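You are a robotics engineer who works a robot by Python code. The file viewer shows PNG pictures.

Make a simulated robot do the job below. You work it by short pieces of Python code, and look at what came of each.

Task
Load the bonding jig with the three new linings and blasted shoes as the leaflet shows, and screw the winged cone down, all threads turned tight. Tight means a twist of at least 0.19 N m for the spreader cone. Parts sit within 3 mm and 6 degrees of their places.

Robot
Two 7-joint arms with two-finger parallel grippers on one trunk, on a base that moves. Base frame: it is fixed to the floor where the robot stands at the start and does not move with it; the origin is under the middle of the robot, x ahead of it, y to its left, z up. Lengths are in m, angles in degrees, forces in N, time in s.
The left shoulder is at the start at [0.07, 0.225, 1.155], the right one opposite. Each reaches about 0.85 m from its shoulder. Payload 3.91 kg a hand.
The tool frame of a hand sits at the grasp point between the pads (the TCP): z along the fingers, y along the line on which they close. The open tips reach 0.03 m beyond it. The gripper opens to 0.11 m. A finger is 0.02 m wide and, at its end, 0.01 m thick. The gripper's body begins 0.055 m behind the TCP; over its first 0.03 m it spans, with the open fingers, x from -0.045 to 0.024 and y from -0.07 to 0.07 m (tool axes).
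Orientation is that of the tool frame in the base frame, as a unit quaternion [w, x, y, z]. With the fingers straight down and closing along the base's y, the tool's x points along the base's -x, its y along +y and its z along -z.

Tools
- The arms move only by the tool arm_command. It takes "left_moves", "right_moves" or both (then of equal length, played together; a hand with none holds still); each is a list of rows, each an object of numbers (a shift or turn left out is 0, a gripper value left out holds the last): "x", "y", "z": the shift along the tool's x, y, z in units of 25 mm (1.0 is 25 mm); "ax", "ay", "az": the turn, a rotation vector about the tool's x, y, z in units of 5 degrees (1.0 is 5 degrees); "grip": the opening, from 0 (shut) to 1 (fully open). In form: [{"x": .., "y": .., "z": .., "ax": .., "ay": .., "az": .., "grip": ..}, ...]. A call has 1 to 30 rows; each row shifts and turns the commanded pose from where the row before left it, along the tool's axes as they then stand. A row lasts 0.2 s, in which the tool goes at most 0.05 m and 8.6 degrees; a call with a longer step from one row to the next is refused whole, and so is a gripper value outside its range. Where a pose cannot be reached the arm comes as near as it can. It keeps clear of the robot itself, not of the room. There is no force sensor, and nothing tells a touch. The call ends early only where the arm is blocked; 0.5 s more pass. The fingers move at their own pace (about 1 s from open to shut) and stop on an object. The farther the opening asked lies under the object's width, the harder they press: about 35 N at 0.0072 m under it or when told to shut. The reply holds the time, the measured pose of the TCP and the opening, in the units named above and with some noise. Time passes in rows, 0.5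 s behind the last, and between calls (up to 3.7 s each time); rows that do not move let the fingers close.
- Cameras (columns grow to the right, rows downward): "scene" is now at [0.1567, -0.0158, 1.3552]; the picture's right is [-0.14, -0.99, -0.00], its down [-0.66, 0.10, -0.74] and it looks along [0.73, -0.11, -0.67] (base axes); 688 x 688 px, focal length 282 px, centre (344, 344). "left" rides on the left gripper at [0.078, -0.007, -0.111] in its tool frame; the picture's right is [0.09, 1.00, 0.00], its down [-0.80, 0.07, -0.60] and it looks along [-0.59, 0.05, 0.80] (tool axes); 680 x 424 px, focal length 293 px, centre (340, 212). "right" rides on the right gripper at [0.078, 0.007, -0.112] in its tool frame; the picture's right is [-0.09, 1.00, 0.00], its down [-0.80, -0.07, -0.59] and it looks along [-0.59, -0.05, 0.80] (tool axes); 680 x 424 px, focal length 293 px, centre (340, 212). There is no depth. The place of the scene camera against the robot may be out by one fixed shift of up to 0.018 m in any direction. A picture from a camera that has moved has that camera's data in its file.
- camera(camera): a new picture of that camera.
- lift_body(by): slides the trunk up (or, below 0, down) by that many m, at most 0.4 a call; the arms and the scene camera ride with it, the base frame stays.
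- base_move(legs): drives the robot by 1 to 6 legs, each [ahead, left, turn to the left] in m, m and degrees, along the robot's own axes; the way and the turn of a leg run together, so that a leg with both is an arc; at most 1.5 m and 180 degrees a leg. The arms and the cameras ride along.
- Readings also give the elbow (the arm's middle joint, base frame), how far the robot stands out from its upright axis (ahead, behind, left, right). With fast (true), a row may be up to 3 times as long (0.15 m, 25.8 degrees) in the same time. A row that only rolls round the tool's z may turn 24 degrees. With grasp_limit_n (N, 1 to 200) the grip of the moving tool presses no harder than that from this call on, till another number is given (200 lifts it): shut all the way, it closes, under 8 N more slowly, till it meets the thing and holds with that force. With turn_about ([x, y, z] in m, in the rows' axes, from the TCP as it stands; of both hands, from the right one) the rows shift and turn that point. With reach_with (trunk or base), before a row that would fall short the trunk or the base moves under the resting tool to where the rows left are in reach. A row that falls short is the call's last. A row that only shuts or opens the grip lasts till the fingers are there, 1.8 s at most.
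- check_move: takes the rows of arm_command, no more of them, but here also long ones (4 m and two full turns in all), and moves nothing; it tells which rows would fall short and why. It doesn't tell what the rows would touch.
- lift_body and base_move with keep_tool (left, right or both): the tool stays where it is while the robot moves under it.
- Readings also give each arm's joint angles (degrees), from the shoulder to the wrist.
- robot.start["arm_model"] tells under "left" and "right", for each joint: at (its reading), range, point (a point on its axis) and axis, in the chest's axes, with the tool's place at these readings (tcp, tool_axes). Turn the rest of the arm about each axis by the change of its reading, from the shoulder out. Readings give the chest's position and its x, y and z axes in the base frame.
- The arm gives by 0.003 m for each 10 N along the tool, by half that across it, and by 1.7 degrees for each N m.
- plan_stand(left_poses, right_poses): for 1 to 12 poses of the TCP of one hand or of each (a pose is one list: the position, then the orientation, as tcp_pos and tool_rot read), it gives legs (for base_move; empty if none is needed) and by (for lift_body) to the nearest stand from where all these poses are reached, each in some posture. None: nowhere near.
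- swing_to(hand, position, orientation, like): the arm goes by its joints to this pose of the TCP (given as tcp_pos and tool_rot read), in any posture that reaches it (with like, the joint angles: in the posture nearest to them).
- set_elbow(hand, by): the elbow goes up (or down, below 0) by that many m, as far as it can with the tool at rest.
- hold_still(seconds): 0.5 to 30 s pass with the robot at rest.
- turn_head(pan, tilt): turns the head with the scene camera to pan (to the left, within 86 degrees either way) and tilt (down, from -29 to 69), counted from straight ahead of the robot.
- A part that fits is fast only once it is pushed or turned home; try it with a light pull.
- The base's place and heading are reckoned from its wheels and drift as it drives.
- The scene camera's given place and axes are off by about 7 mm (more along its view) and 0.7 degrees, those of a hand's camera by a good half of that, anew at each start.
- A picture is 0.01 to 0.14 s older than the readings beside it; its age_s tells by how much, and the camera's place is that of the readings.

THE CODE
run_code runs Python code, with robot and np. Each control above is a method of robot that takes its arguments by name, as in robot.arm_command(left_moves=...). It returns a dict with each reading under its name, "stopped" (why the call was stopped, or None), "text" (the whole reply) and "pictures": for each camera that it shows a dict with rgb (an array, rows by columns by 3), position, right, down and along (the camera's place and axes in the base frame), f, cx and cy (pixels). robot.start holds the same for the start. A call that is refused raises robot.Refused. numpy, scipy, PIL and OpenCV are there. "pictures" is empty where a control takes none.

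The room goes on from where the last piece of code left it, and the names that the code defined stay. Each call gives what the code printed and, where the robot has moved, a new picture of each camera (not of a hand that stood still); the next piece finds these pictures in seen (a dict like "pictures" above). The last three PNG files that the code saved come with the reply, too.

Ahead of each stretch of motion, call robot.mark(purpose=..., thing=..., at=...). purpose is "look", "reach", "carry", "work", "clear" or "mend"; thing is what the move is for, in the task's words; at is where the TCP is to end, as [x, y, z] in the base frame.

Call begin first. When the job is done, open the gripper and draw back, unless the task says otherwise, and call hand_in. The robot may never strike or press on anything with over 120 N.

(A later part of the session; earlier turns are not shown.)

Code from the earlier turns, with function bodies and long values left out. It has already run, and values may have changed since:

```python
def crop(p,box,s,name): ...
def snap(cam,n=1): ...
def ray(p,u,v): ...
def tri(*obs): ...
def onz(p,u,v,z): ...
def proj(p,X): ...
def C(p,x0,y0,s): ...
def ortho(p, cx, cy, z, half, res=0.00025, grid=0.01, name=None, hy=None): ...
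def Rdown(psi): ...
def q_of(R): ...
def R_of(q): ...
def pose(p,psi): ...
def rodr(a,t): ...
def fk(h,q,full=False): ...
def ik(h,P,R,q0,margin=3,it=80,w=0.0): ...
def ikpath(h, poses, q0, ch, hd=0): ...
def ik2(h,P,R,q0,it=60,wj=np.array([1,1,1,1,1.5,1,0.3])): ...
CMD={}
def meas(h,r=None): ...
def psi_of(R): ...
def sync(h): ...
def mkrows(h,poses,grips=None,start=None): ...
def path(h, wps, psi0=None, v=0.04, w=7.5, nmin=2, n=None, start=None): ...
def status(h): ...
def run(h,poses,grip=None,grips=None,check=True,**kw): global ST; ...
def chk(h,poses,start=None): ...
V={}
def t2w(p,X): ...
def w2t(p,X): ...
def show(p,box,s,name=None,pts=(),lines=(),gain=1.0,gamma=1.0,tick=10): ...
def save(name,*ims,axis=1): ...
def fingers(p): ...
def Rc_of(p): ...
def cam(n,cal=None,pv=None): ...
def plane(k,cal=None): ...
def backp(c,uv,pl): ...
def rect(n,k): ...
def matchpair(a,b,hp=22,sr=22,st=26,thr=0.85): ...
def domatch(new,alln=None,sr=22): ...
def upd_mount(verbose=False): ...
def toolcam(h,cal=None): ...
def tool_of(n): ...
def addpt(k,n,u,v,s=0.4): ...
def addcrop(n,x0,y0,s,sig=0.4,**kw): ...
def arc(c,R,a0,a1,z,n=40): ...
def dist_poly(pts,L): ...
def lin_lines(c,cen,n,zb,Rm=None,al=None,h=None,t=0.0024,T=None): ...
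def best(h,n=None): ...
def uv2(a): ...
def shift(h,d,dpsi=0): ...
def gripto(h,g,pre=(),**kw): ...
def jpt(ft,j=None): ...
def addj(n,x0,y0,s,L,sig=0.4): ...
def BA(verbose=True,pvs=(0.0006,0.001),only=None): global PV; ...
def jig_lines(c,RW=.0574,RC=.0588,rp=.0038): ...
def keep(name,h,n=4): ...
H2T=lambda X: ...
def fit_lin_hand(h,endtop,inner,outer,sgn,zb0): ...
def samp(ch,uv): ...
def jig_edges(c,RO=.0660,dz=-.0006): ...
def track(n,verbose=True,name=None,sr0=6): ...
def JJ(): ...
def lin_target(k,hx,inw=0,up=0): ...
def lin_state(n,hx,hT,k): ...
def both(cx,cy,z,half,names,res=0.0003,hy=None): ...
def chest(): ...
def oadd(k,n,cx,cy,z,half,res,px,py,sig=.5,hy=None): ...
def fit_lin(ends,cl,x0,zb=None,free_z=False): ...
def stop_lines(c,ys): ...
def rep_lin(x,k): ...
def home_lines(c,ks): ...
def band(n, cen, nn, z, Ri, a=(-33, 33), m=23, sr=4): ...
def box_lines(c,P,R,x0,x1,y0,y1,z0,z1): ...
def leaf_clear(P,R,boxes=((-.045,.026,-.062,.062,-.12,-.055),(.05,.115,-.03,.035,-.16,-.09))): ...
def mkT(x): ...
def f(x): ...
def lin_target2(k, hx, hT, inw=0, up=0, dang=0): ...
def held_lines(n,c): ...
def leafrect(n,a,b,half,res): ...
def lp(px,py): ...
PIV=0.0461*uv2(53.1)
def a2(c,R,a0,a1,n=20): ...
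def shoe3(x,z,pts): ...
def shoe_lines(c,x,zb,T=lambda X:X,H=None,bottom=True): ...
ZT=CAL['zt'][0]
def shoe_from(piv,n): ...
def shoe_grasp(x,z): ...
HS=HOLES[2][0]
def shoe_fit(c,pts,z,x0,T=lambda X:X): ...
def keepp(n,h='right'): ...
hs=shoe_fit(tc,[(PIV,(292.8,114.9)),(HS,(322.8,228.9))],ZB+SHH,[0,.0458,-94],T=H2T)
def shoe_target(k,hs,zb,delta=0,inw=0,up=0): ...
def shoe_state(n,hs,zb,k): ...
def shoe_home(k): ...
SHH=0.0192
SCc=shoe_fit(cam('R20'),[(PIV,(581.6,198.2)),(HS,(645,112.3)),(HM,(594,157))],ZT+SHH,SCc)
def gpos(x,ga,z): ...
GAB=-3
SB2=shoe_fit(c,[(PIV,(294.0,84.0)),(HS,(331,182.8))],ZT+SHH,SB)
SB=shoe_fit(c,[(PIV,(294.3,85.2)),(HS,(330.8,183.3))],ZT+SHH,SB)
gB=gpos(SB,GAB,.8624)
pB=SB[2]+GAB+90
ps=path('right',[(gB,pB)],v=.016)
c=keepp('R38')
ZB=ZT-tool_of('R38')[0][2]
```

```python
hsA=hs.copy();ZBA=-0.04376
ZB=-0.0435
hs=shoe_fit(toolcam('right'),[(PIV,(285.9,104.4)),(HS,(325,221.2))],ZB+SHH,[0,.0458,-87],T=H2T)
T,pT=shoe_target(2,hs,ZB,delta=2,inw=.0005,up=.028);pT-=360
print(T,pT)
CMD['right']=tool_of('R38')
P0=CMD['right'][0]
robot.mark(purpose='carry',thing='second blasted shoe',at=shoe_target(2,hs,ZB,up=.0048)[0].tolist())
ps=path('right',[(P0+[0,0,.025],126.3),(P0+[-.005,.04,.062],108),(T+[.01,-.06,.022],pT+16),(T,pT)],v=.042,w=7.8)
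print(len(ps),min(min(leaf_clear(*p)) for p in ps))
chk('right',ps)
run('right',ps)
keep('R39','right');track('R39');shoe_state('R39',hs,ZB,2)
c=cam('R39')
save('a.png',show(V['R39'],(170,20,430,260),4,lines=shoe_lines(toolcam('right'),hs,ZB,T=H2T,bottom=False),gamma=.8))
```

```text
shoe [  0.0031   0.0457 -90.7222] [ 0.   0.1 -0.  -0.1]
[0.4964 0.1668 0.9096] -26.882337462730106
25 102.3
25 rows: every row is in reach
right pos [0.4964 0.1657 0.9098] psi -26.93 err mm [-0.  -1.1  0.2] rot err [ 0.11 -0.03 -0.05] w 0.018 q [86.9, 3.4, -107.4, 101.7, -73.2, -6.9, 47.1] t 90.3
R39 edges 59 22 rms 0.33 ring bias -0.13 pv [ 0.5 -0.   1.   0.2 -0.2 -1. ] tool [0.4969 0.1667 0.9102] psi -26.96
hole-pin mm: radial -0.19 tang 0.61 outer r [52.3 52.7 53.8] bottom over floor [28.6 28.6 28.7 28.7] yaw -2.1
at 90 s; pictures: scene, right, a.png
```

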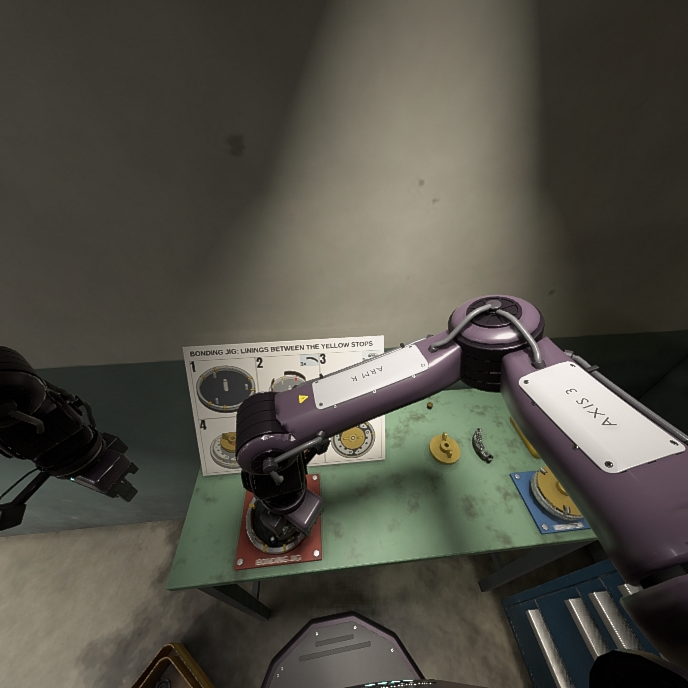

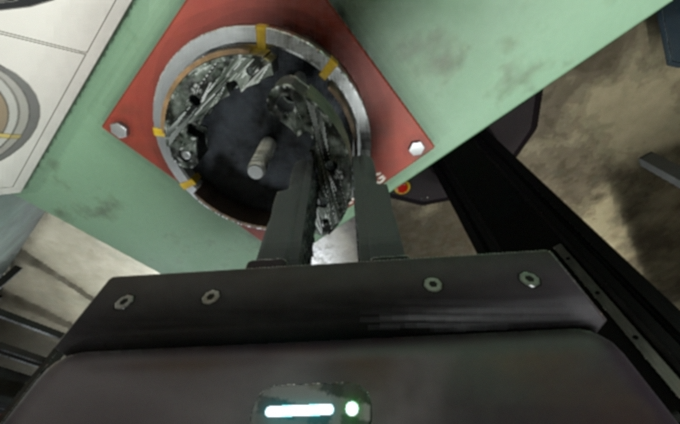

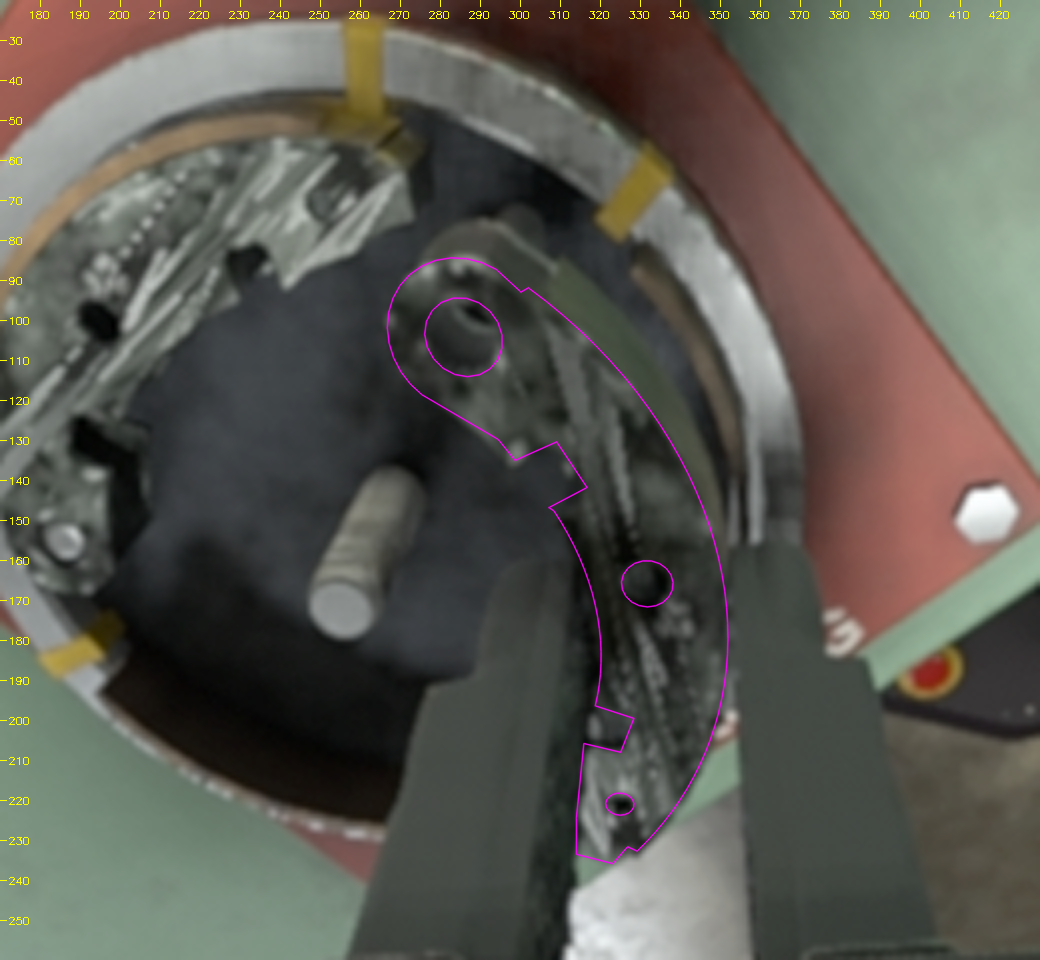

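```python
c=cam('R39');J=JJ()
save('b.png',show(V['R39'],(140,15,390,245),4,lines=home_lines(c,[1,2])+shoe_lines(c,shoe_home(0),J['zf'],bottom=False),gamma=.7))
CMD['right']=tool_of('R39')
T,pT=shoe_target(2,hs,ZB,delta=2,inw=.0003,up=.0172);pT-=360
run('right',path('right',[(T,pT)],v=.008))
keep('R40','right');track('R40');shoe_state('R40',hs,ZB,2)
c=cam('R40')
pin=jpt(('pin',2,1))
save('a.png',show(V['R40'],(240,50,380,190),7,lines=shoe_lines(toolcam('right'),hs,ZB,T=H2T,bottom=False)+[(proj(c,np.c_[a2(pin[:2],.0038,0,360),np.full(len(a2(pin[:2],.0038,0,360)),pin[2])]),(0,255,0))],gamma=.7))
```

```text
right pos [0.4983 0.1668 0.8992] psi -26.93 err mm [1.8 0.2 0.4] rot err [ 0.11 -0.03 -0.05] w 0.0179 q [86.8, 3.0, -109.4, 100.9, -71.2, -7.1, 46.7] t 91.1
R40 edges 61 21 rms 0.43 ring bias -0.02 pv [-0.6 -0.2  0.7 -0.2  0.5 -0.5] tool [0.4977 0.1663 0.8991] psi -27.02
hole-pin mm: radial 0.62 tang 0.95 outer r [51.9 52.8 54.5] bottom over floor [17.5 17.5 17.5 17.6] yaw -2.1
at 91 s; pictures: scene, right, b.png, a.png
```

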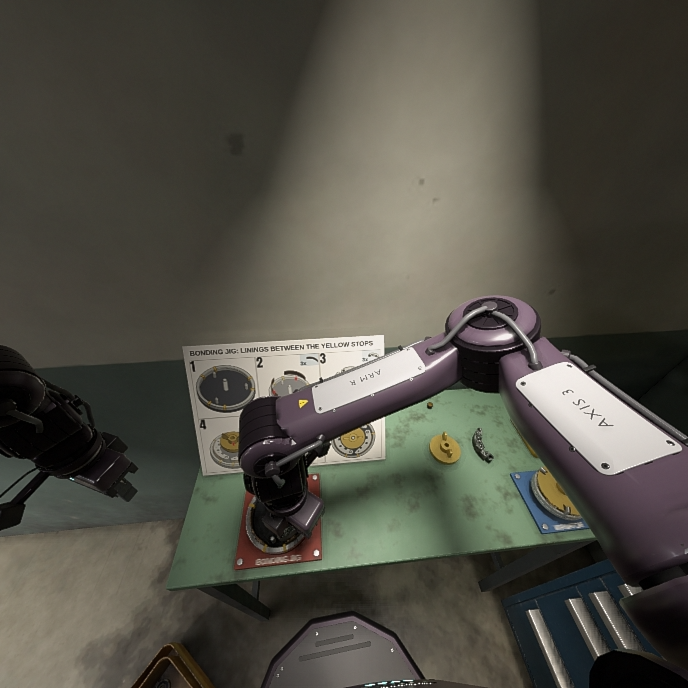

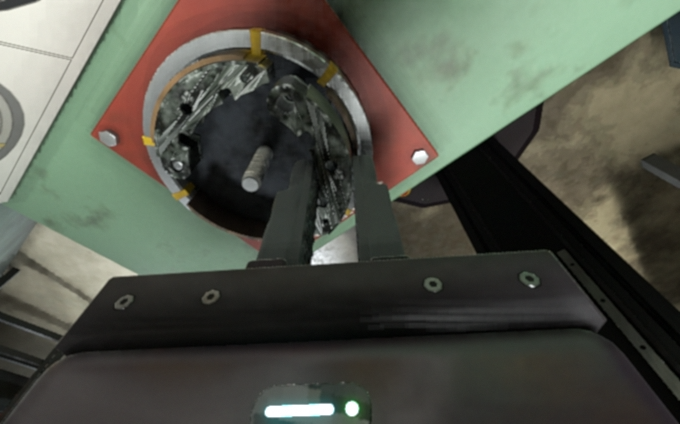

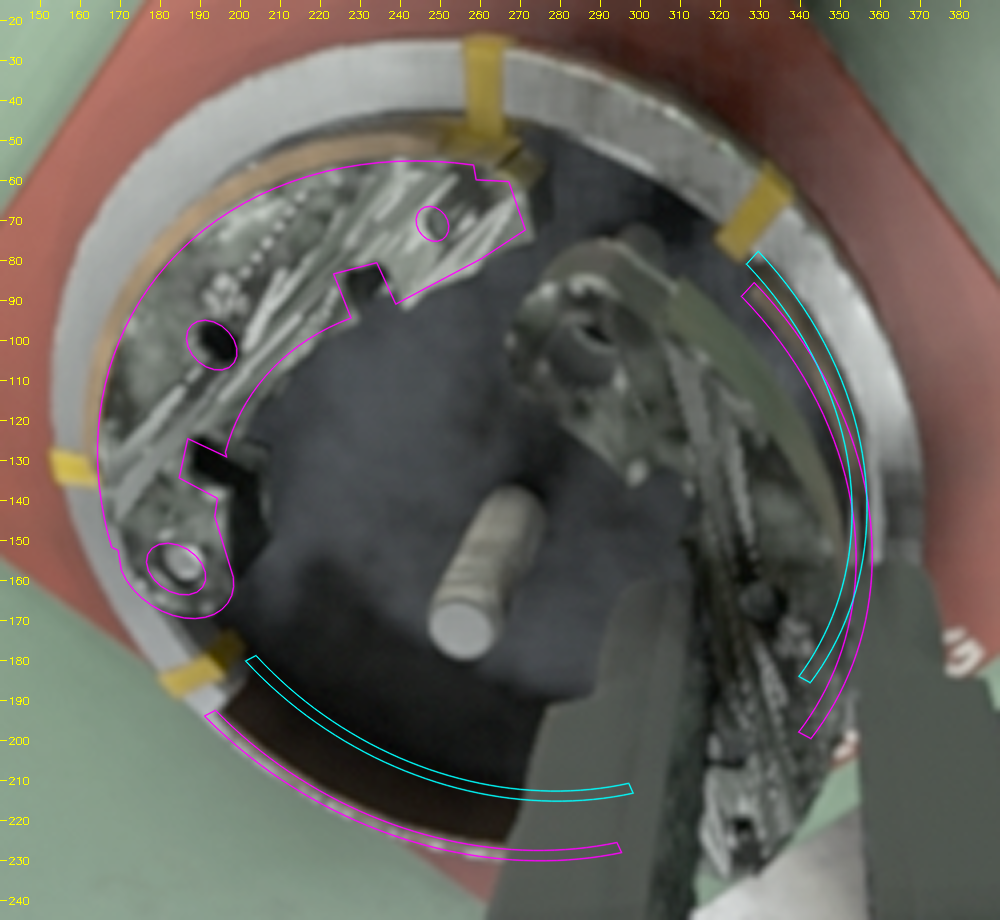

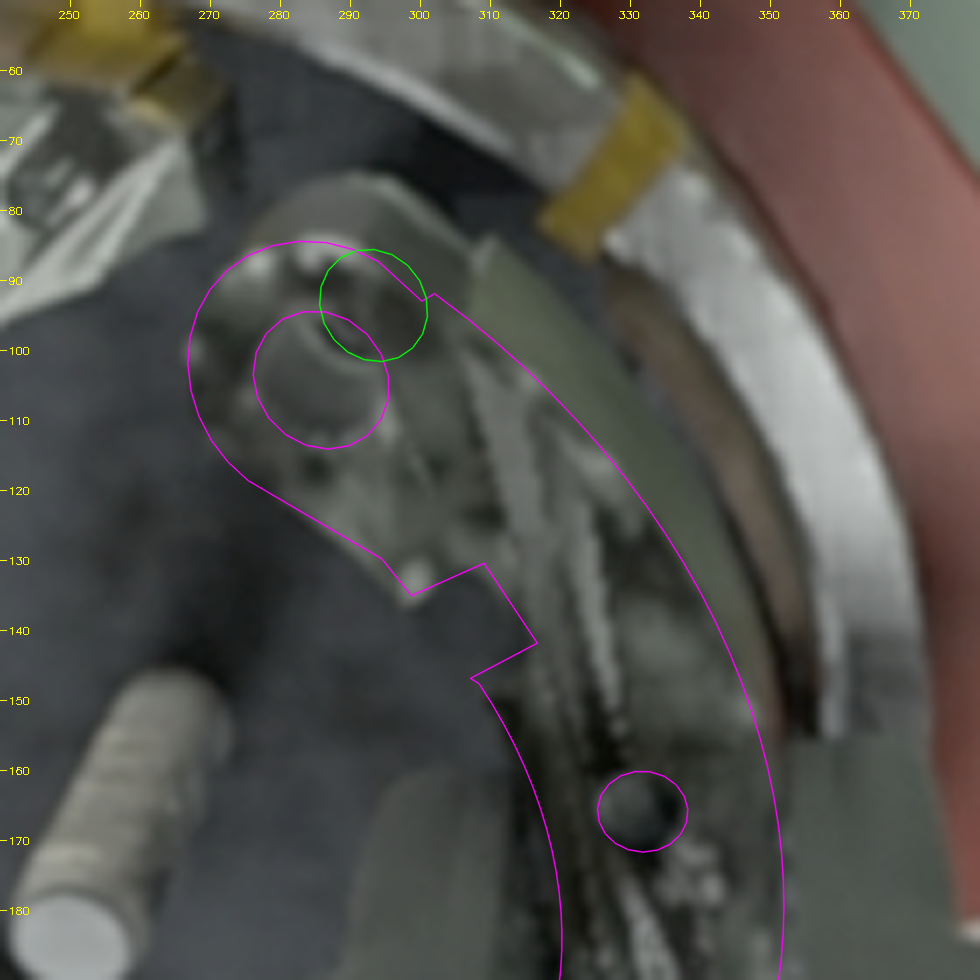

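```python
CMD['right']=tool_of('R40')
T,pT=shoe_target(2,hs,ZB,delta=2,inw=.0002,up=.0172);pT-=360
print((T-CMD['right'][0])*1000)
T2=T+[0,0,-.0062]
ps=[(T,Rdown(pT)),(T+[0,0,-.001],Rdown(pT)),(T+[0,0,-.0035],Rdown(pT)),(T2,Rdown(pT))]
run('right',ps)
keep('R41','right');track('R41');shoe_state('R41',hs,ZB,2)
c=cam('R41')
save('a.png',show(V['R41'],(240,50,380,240),5,lines=shoe_lines(toolcam('right'),hs,ZB,T=H2T,bottom=False)+[(proj(c,np.c_[a2(pin[:2],.0038,0,360),np.full(len(a2(pin[:2],.0038,0,360)),pin[2])]),(0,255,0))],gamma=.7),show(V['R41'],(240,50,380,240),5,gamma=.7))
```

```text
[-1.1725  0.2373 -0.339 ]
right pos [0.4961 0.1665 0.8929] psi -26.96 err mm [-0.4 -0.   0.3] rot err [ 0.06 -0.25 -0.08] w 0.0181 q [86.2, 2.5, -110.0, 100.6, -70.9, -8.0, 46.9] t 92.2
R41 edges 62 19 rms 0.34 ring bias -0.13 pv [-0.2  0.   0.8 -0.1  0.2 -1.5] tool [0.4958 0.1664 0.8927] psi -27.09
hole-pin mm: radial -0.16 tang -0.44 outer r [53.3 53.4 54.1] bottom over floor [11.  11.1 11.3 11.4] yaw -2.2
at 92 s; pictures: scene, right, a.png
```

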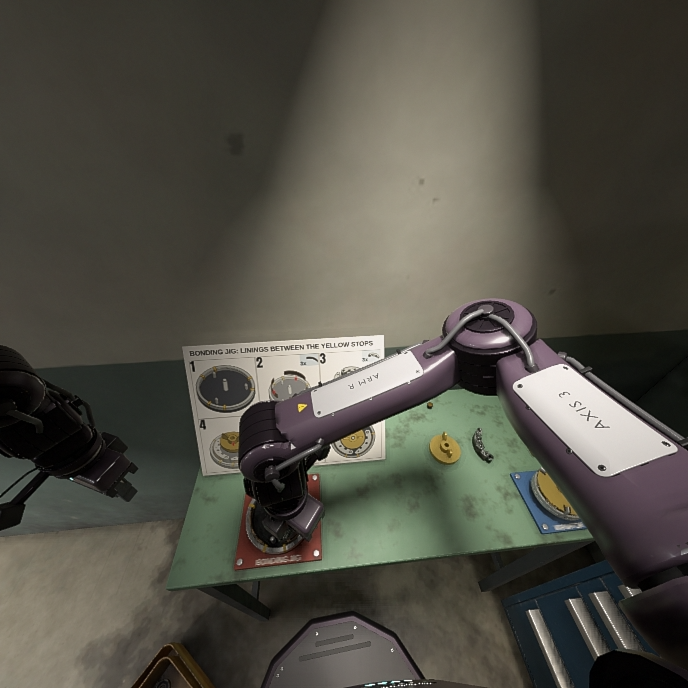

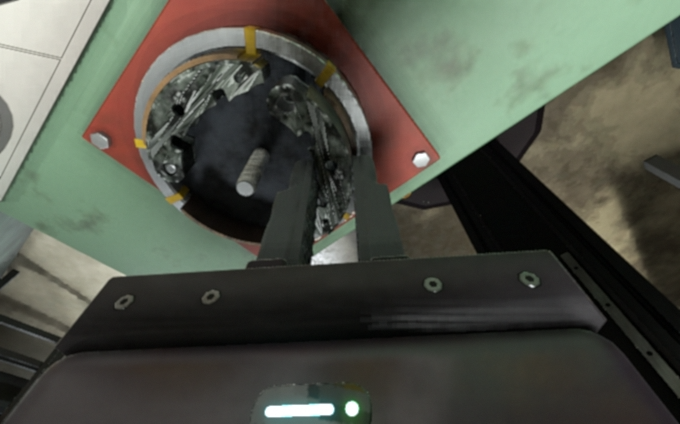

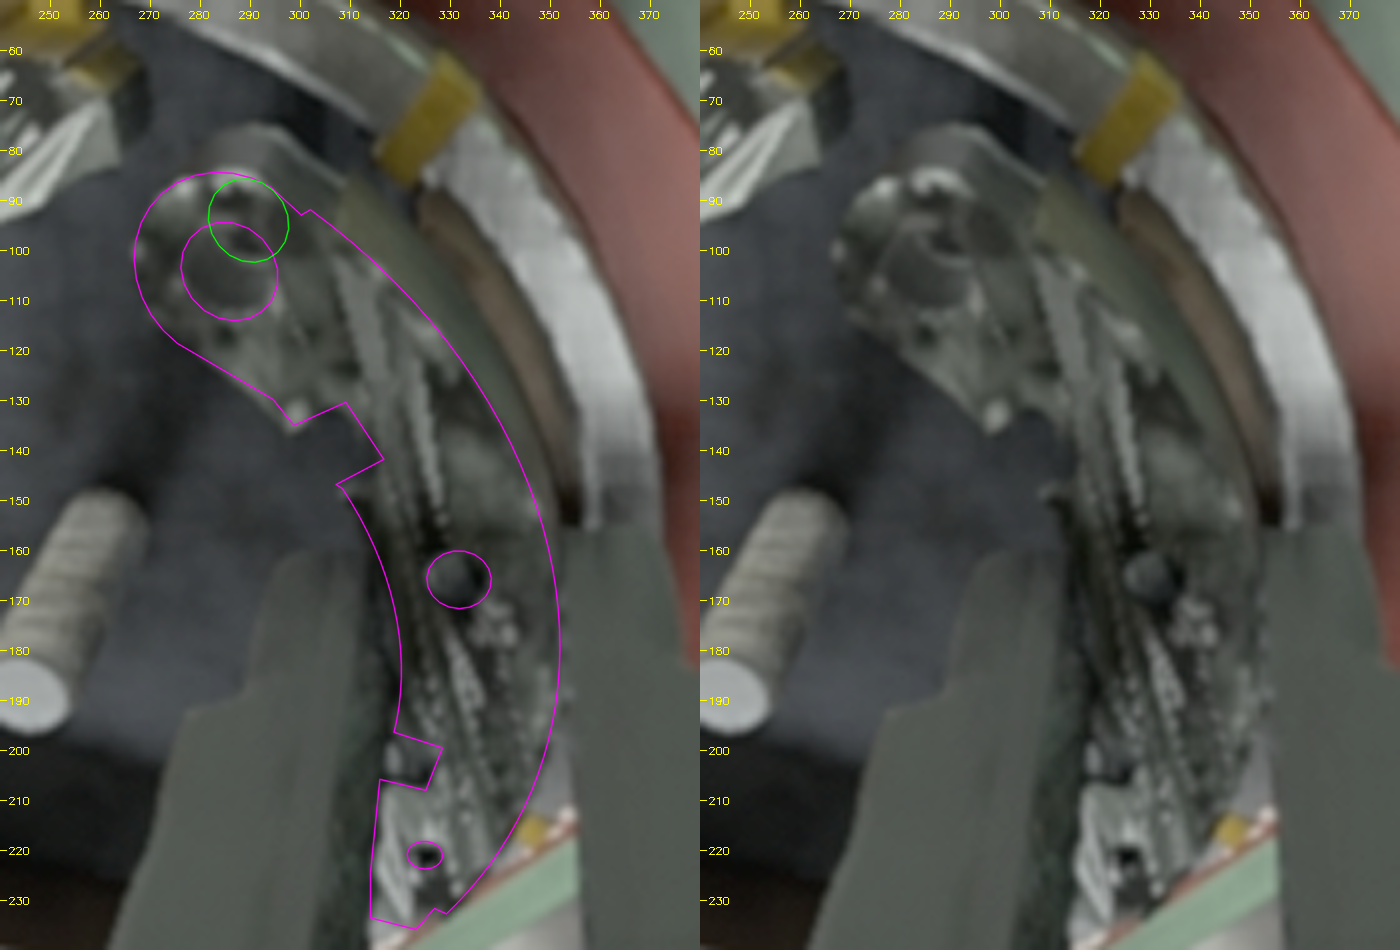

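```python
CMD['right']=tool_of('R41')
T,pT=shoe_target(2,hs,ZB,delta=.6,inw=.0001,up=.0048);pT-=360
print((T-CMD['right'][0])*1000,pT)
run('right',path('right',[(T,pT)],n=3))
keep('R42','right');track('R42');shoe_state('R42',hs,ZB,2)
c=cam('R42')
save('a.png',show(V['R42'],(240,50,380,240),5,lines=shoe_lines(toolcam('right'),hs,ZB,T=H2T,bottom=False)+[(proj(c,np.c_[a2(pin[:2],.0038,0,360),np.full(len(a2(pin[:2],.0038,0,360)),pin[2])]),(0,255,0))],gamma=.7),show(V['R42'],(240,50,380,240),5,gamma=.7))
```

```text
[ 0.6476 -1.0252 -6.3194] -25.482337462730072
right pos [0.4963 0.1653 0.8876] psi -24.96 err mm [-0.2 -0.   1.2] rot err [-0.06  0.25  0.52] w 0.0179 q [85.8, 2.7, -110.6, 100.0, -70.1, -7.6, 44.0] t 93.4
R42 edges 59 18 rms 0.38 ring bias -0.11 pv [-0.1 -0.1  0.5 -0.3  0.2 -4.5] tool [0.4962 0.1651 0.8872] psi -25.18
hole-pin mm: radial -0.22 tang -0.40 outer r [54.8 54.6 54.5] bottom over floor [5.7 5.7 5.5 5.5] yaw -0.3
at 93 s; pictures: scene, right, a.png
```

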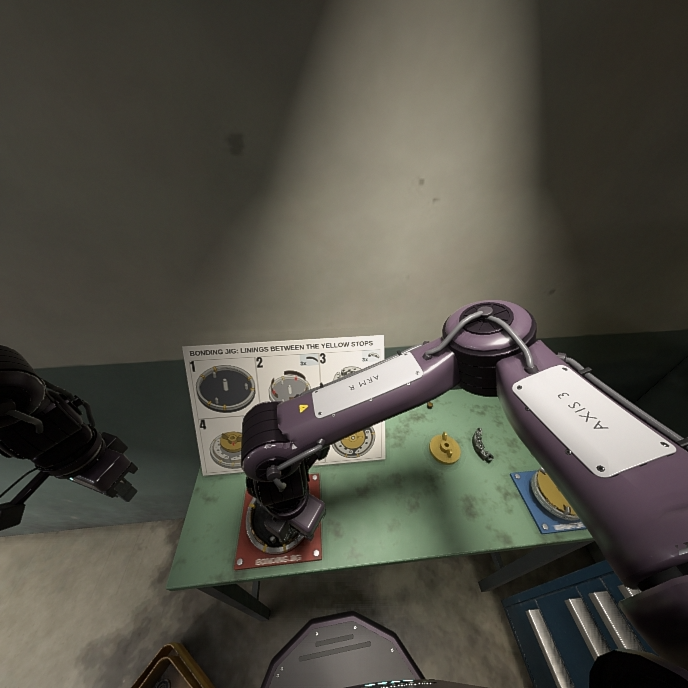

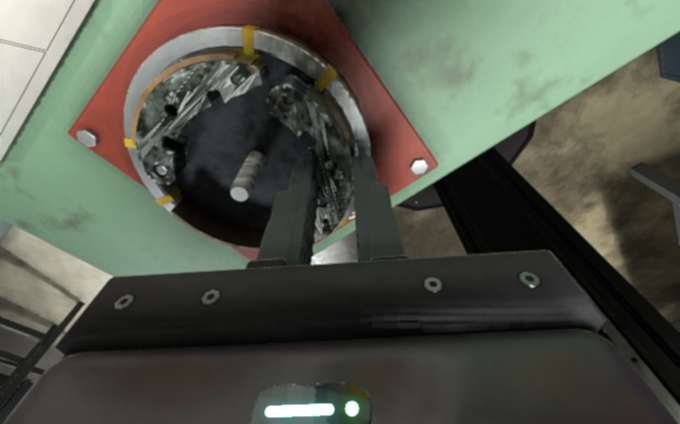

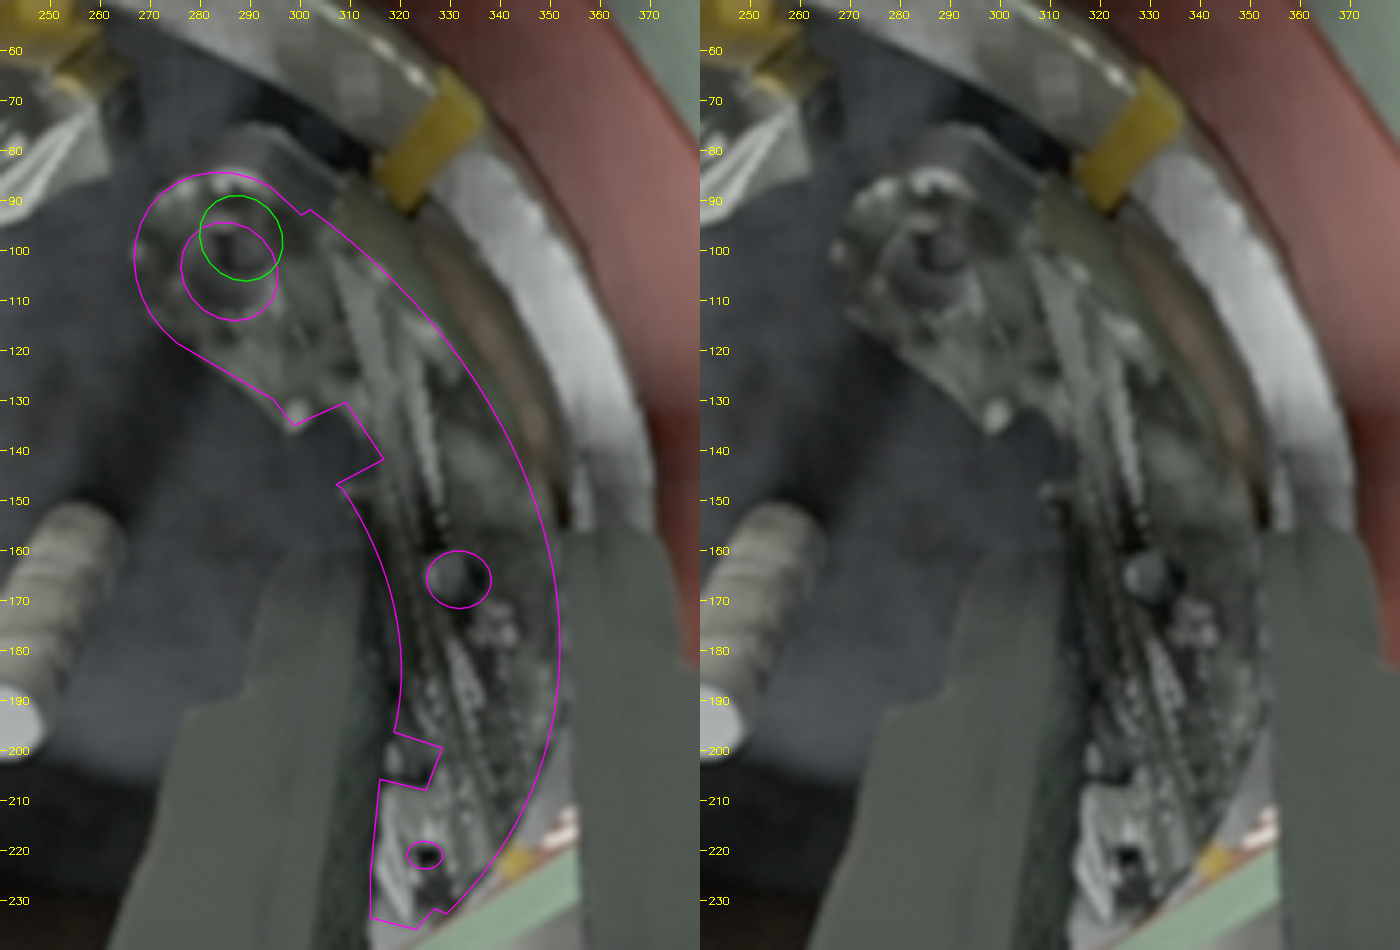

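```python
robot.mark(purpose='clear',thing='second blasted shoe',at=CMD['right'][0].tolist())
gripto('right',0.24,grasp_limit_n=3)
keep('R43','right');track('R43');CMD['right']=tool_of('R43')
c=cam('R43');J=JJ()
L=shoe_lines(c,shoe_home(2),J['zf'],bottom=False)+shoe_lines(c,shoe_home(0),J['zf'],bottom=False)
save('a.png',show(V['R43'],(115,15,385,255),4,lines=L,gamma=.7))
keep('L22','left');track('L22');c=cam('L22')
save('b.png',show(V['L22'],(0,95,160,255),6,lines=shoe_lines(c,shoe_home(2),J['zf'],bottom=False)+shoe_lines(c,shoe_home(0),J['zf'],bottom=False),gamma=.7))
```

```text
right pos [0.495  0.1661 0.8872] psi -24.82 err mm [-1.5  0.8  0.8] rot err [-0.15  0.39  0.66] w 0.026 q [85.7, 2.4, -110.7, 99.6, -70.0, -7.5, 43.9] t 94.3
R43 edges 61 18 rms 0.31 ring bias -0.17 pv [ 0.6  0.   0.7 -0.3  0.1 -1.7] tool [0.4958 0.1661 0.8869] psi -25.01
L22 edges 42 16 rms 0.25 ring bias 0.08 pv [0.3 0.7 0.1 0.6 0.2 0.3] tool [0.4988 0.4617 0.9765] psi 166.74
at 94 s; pictures: scene, right, a.png, b.png
```

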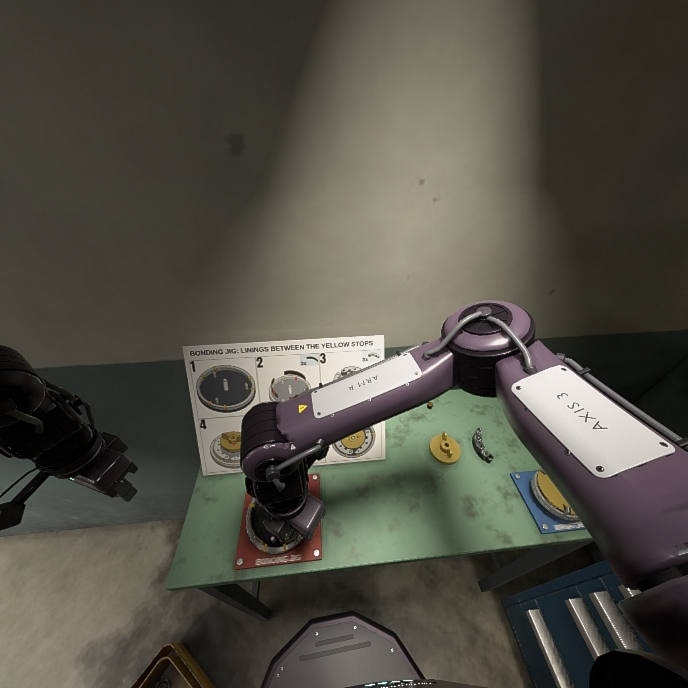

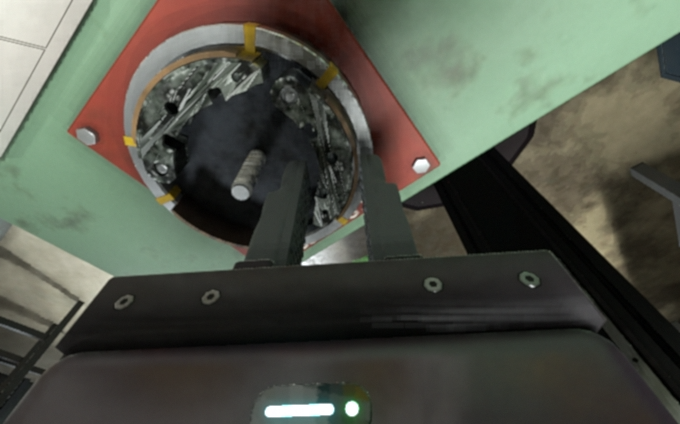

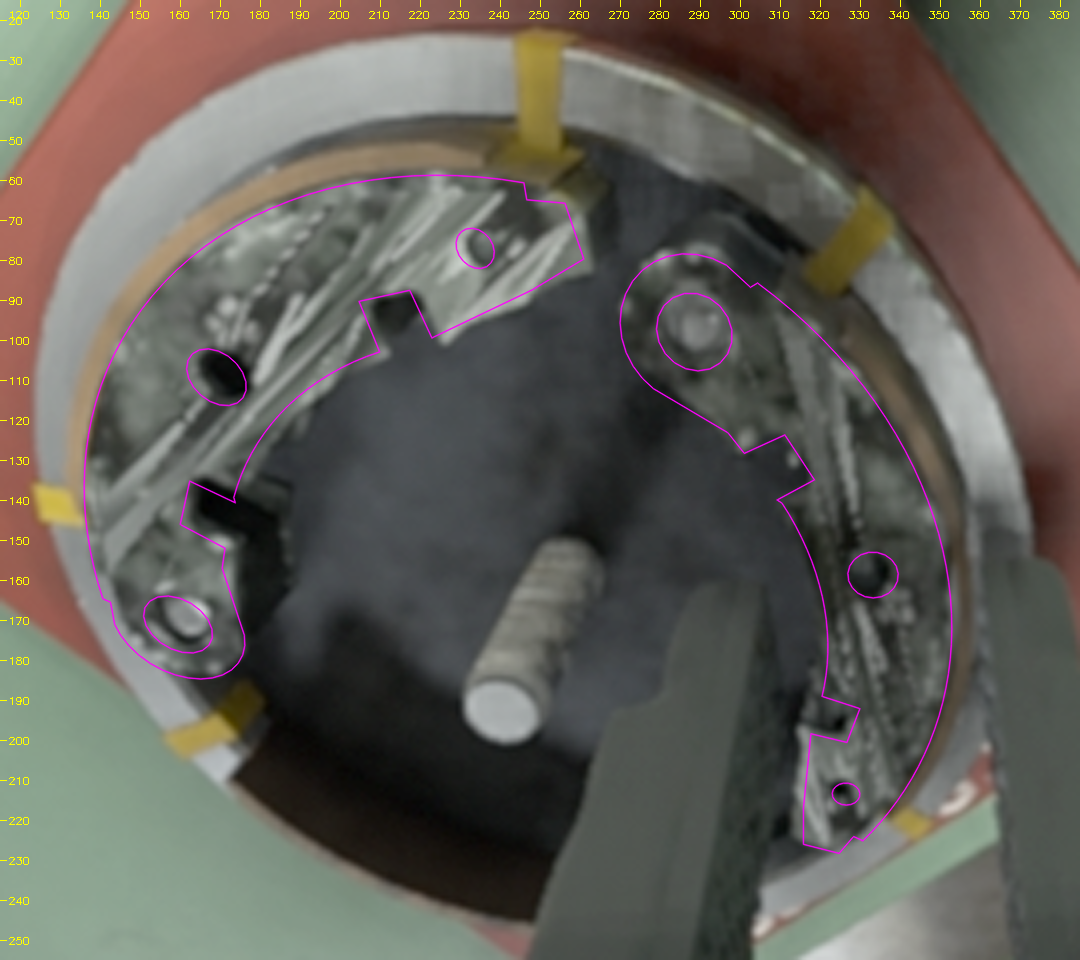

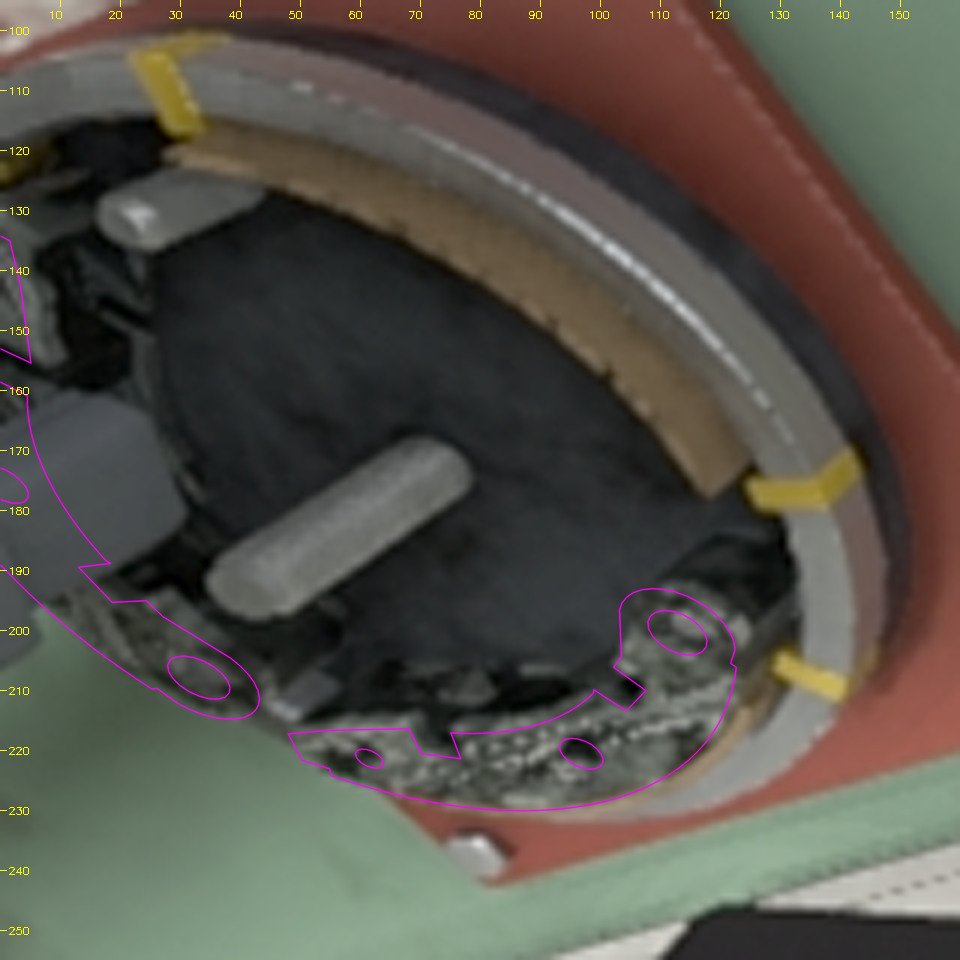

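```python
GAC=6
gC=gpos(SCc,GAC,.8624);pC=SCc[2]+GAC+90-360
P0=CMD['right'][0]
robot.mark(purpose='reach',thing='third blasted shoe',at=gC.tolist())
ps=path('right',[(P0+[0,0,.028],-25),(P0+[.012,-.05,.052],-42),(np.array([.585,-.07,.945]),-105),(gC+[-.03,.03,.066],pC+16),(gC+[0,0,.045],pC)],v=.042,w=7.8)
print(len(ps),min(min(leaf_clear(*p)) for p in ps),gC,pC)
chk('right',ps)
g=[None]*len(ps);g[4]=0.42
run('right',ps,grips=g,grasp_limit_n=35)
c=keepp('R44')
save('a.png',show(V['R44'],(220,20,460,260),4,lines=shoe_lines(c,SCc,ZT,bottom=False),gamma=.7))
```

```text
25 95.4 [ 0.7068 -0.2433  0.8624] -178.05482742679135
25 rows: every row is in reach
right pos [ 0.7062 -0.2441  0.9055] psi -178.05 err mm [-0.6 -0.8 -1.9] rot err [-0.01  0.34  0.  ] w 0.0457 q [90.4, 66.5, -112.5, 91.9, -68.0, -0.4, 125.5] t 100.2
R44 [ 0.7061 -0.2442  0.9059] psi -177.99
at 100 s; pictures: scene, right, a.png
```

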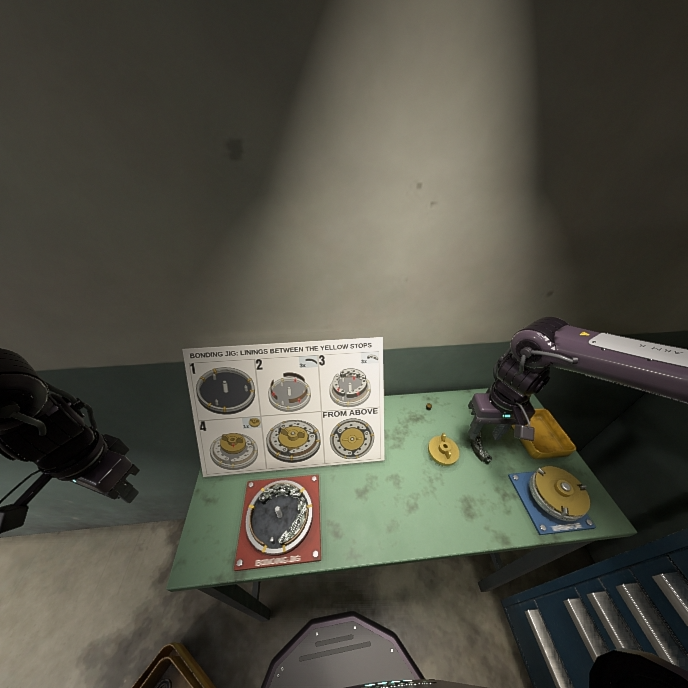

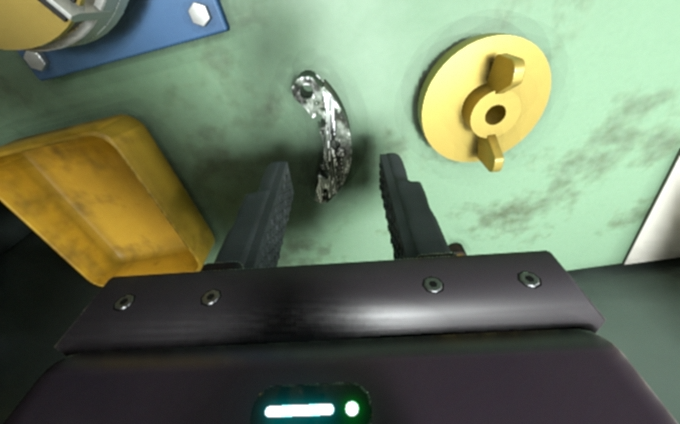

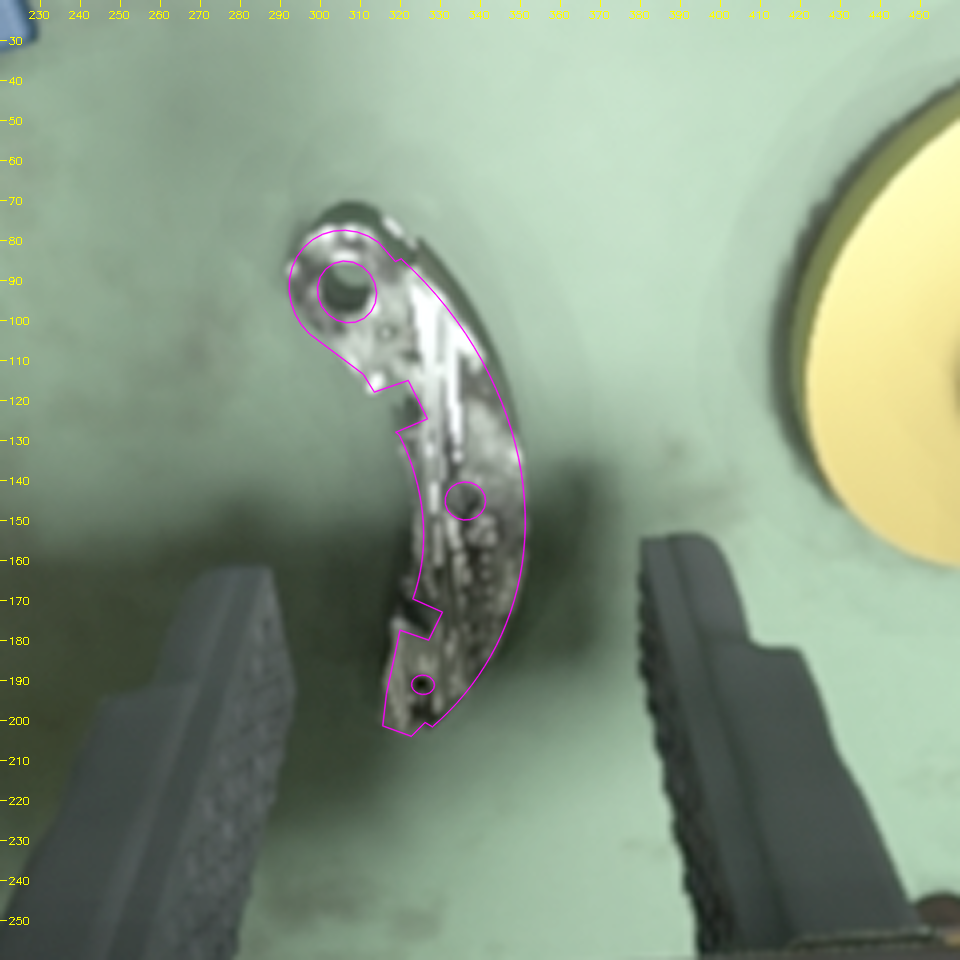

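```python
SCc=shoe_fit(c,[(PIV,(306.3,91.8)),(HS,(325.3,190.8))],ZT+SHH,SCc)
gC=gpos(SCc,GAC,.8620);pC=SCc[2]+GAC+90-360
CMD['right']=tool_of('R44')
ps=path('right',[(gC,pC)],v=.016)
run('right',ps,grip=0.27)
c=keepp('R45')
print(gC,pC)
save('a.png',show(V['R45'],(220,40,460,280),4,lines=shoe_lines(c,SCc,ZT,bottom=False),gamma=.7))
```

```text
shoe [ 0.7077 -0.2893 85.8441] [ 0.   0.2 -0.  -0.3]
right pos [ 0.7061 -0.2435  0.8617] psi -177.94 err mm [-0.2  0.  -0.3] rot err [ 0.   -0.11  0.22] w 0.0298 q [88.3, 63.9, -117.6, 89.2, -60.5, -0.5, 125.8] t 101.5
R45 [ 0.7057 -0.2432  0.8622] psi -177.96
[ 0.7063 -0.2435  0.862 ] -178.15588383248672
at 101 s; pictures: scene, right, a.png
```

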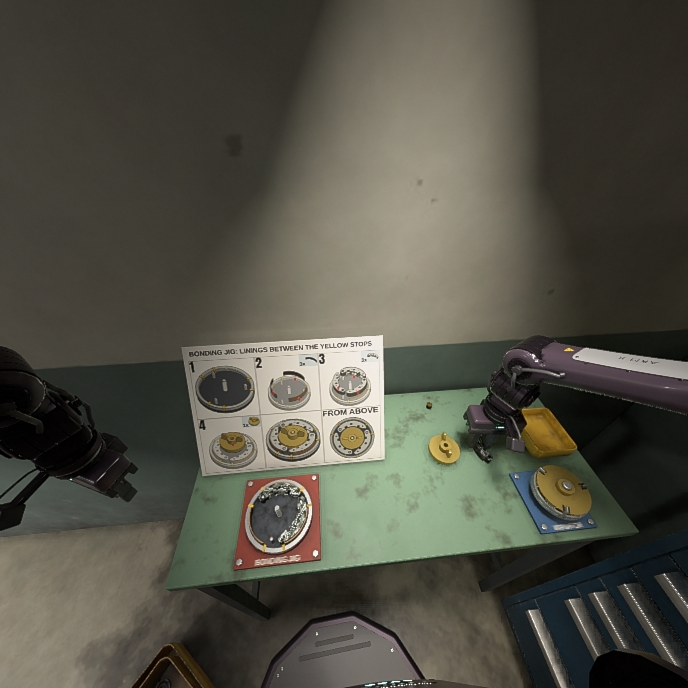

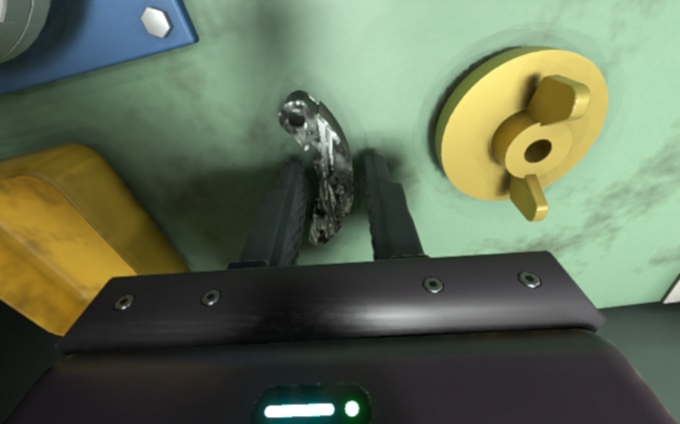

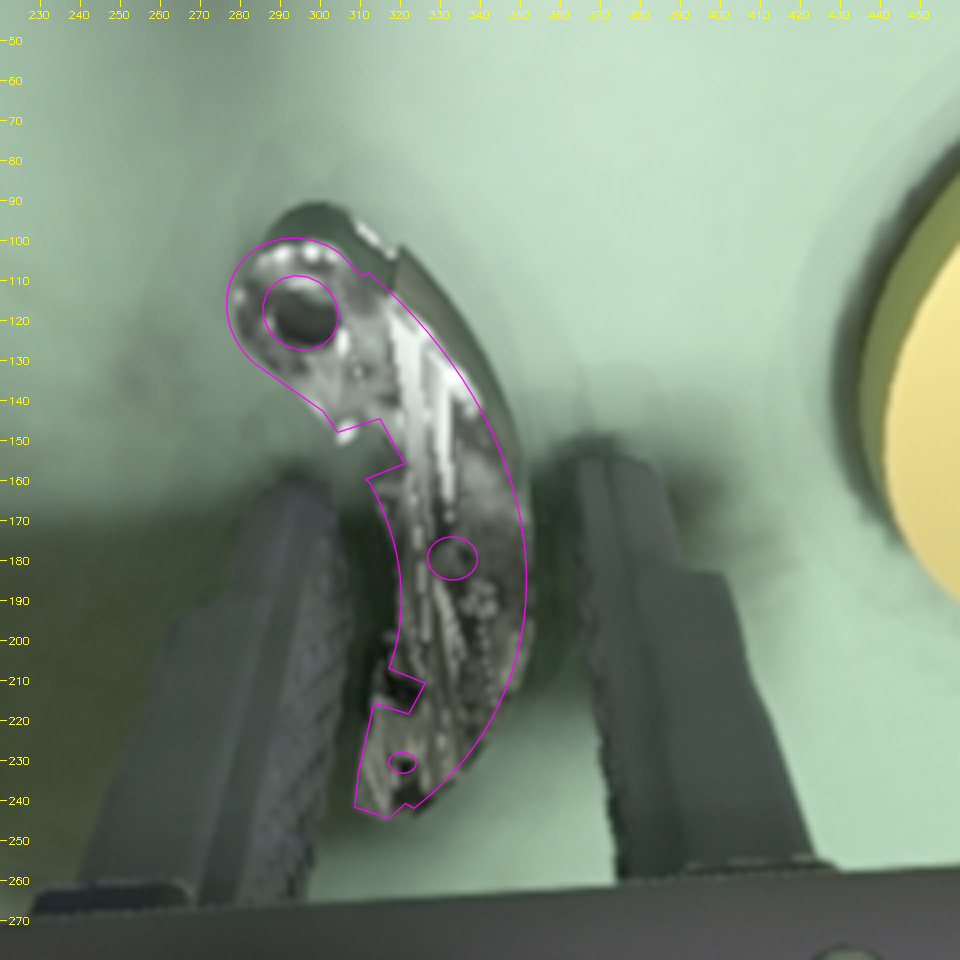

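```python
gripto('right',0.0,grasp_limit_n=35)
c=keepp('R46')
ZB=ZT-tool_of('R46')[0][2];print(ZB)
save('a.png',show(V['R46'],(270,95,320,145),12,gamma=.8,tick=5),show(V['R46'],(297,205,347,255),12,gamma=.5,tick=5))
```

```text
right pos [ 0.7048 -0.2445  0.8636] psi -178.51 err mm [-1.5 -1.   1.6] rot err [ 0.23 -0.11 -0.35] w 0.0174 q [88.2, 63.9, -117.5, 89.1, -60.6, -0.4, 126.1] t 102.2
R46 [ 0.705  -0.2451  0.8632] psi -178.45
-0.04448914838240703
at 102 s; pictures: scene, right, a.png
```

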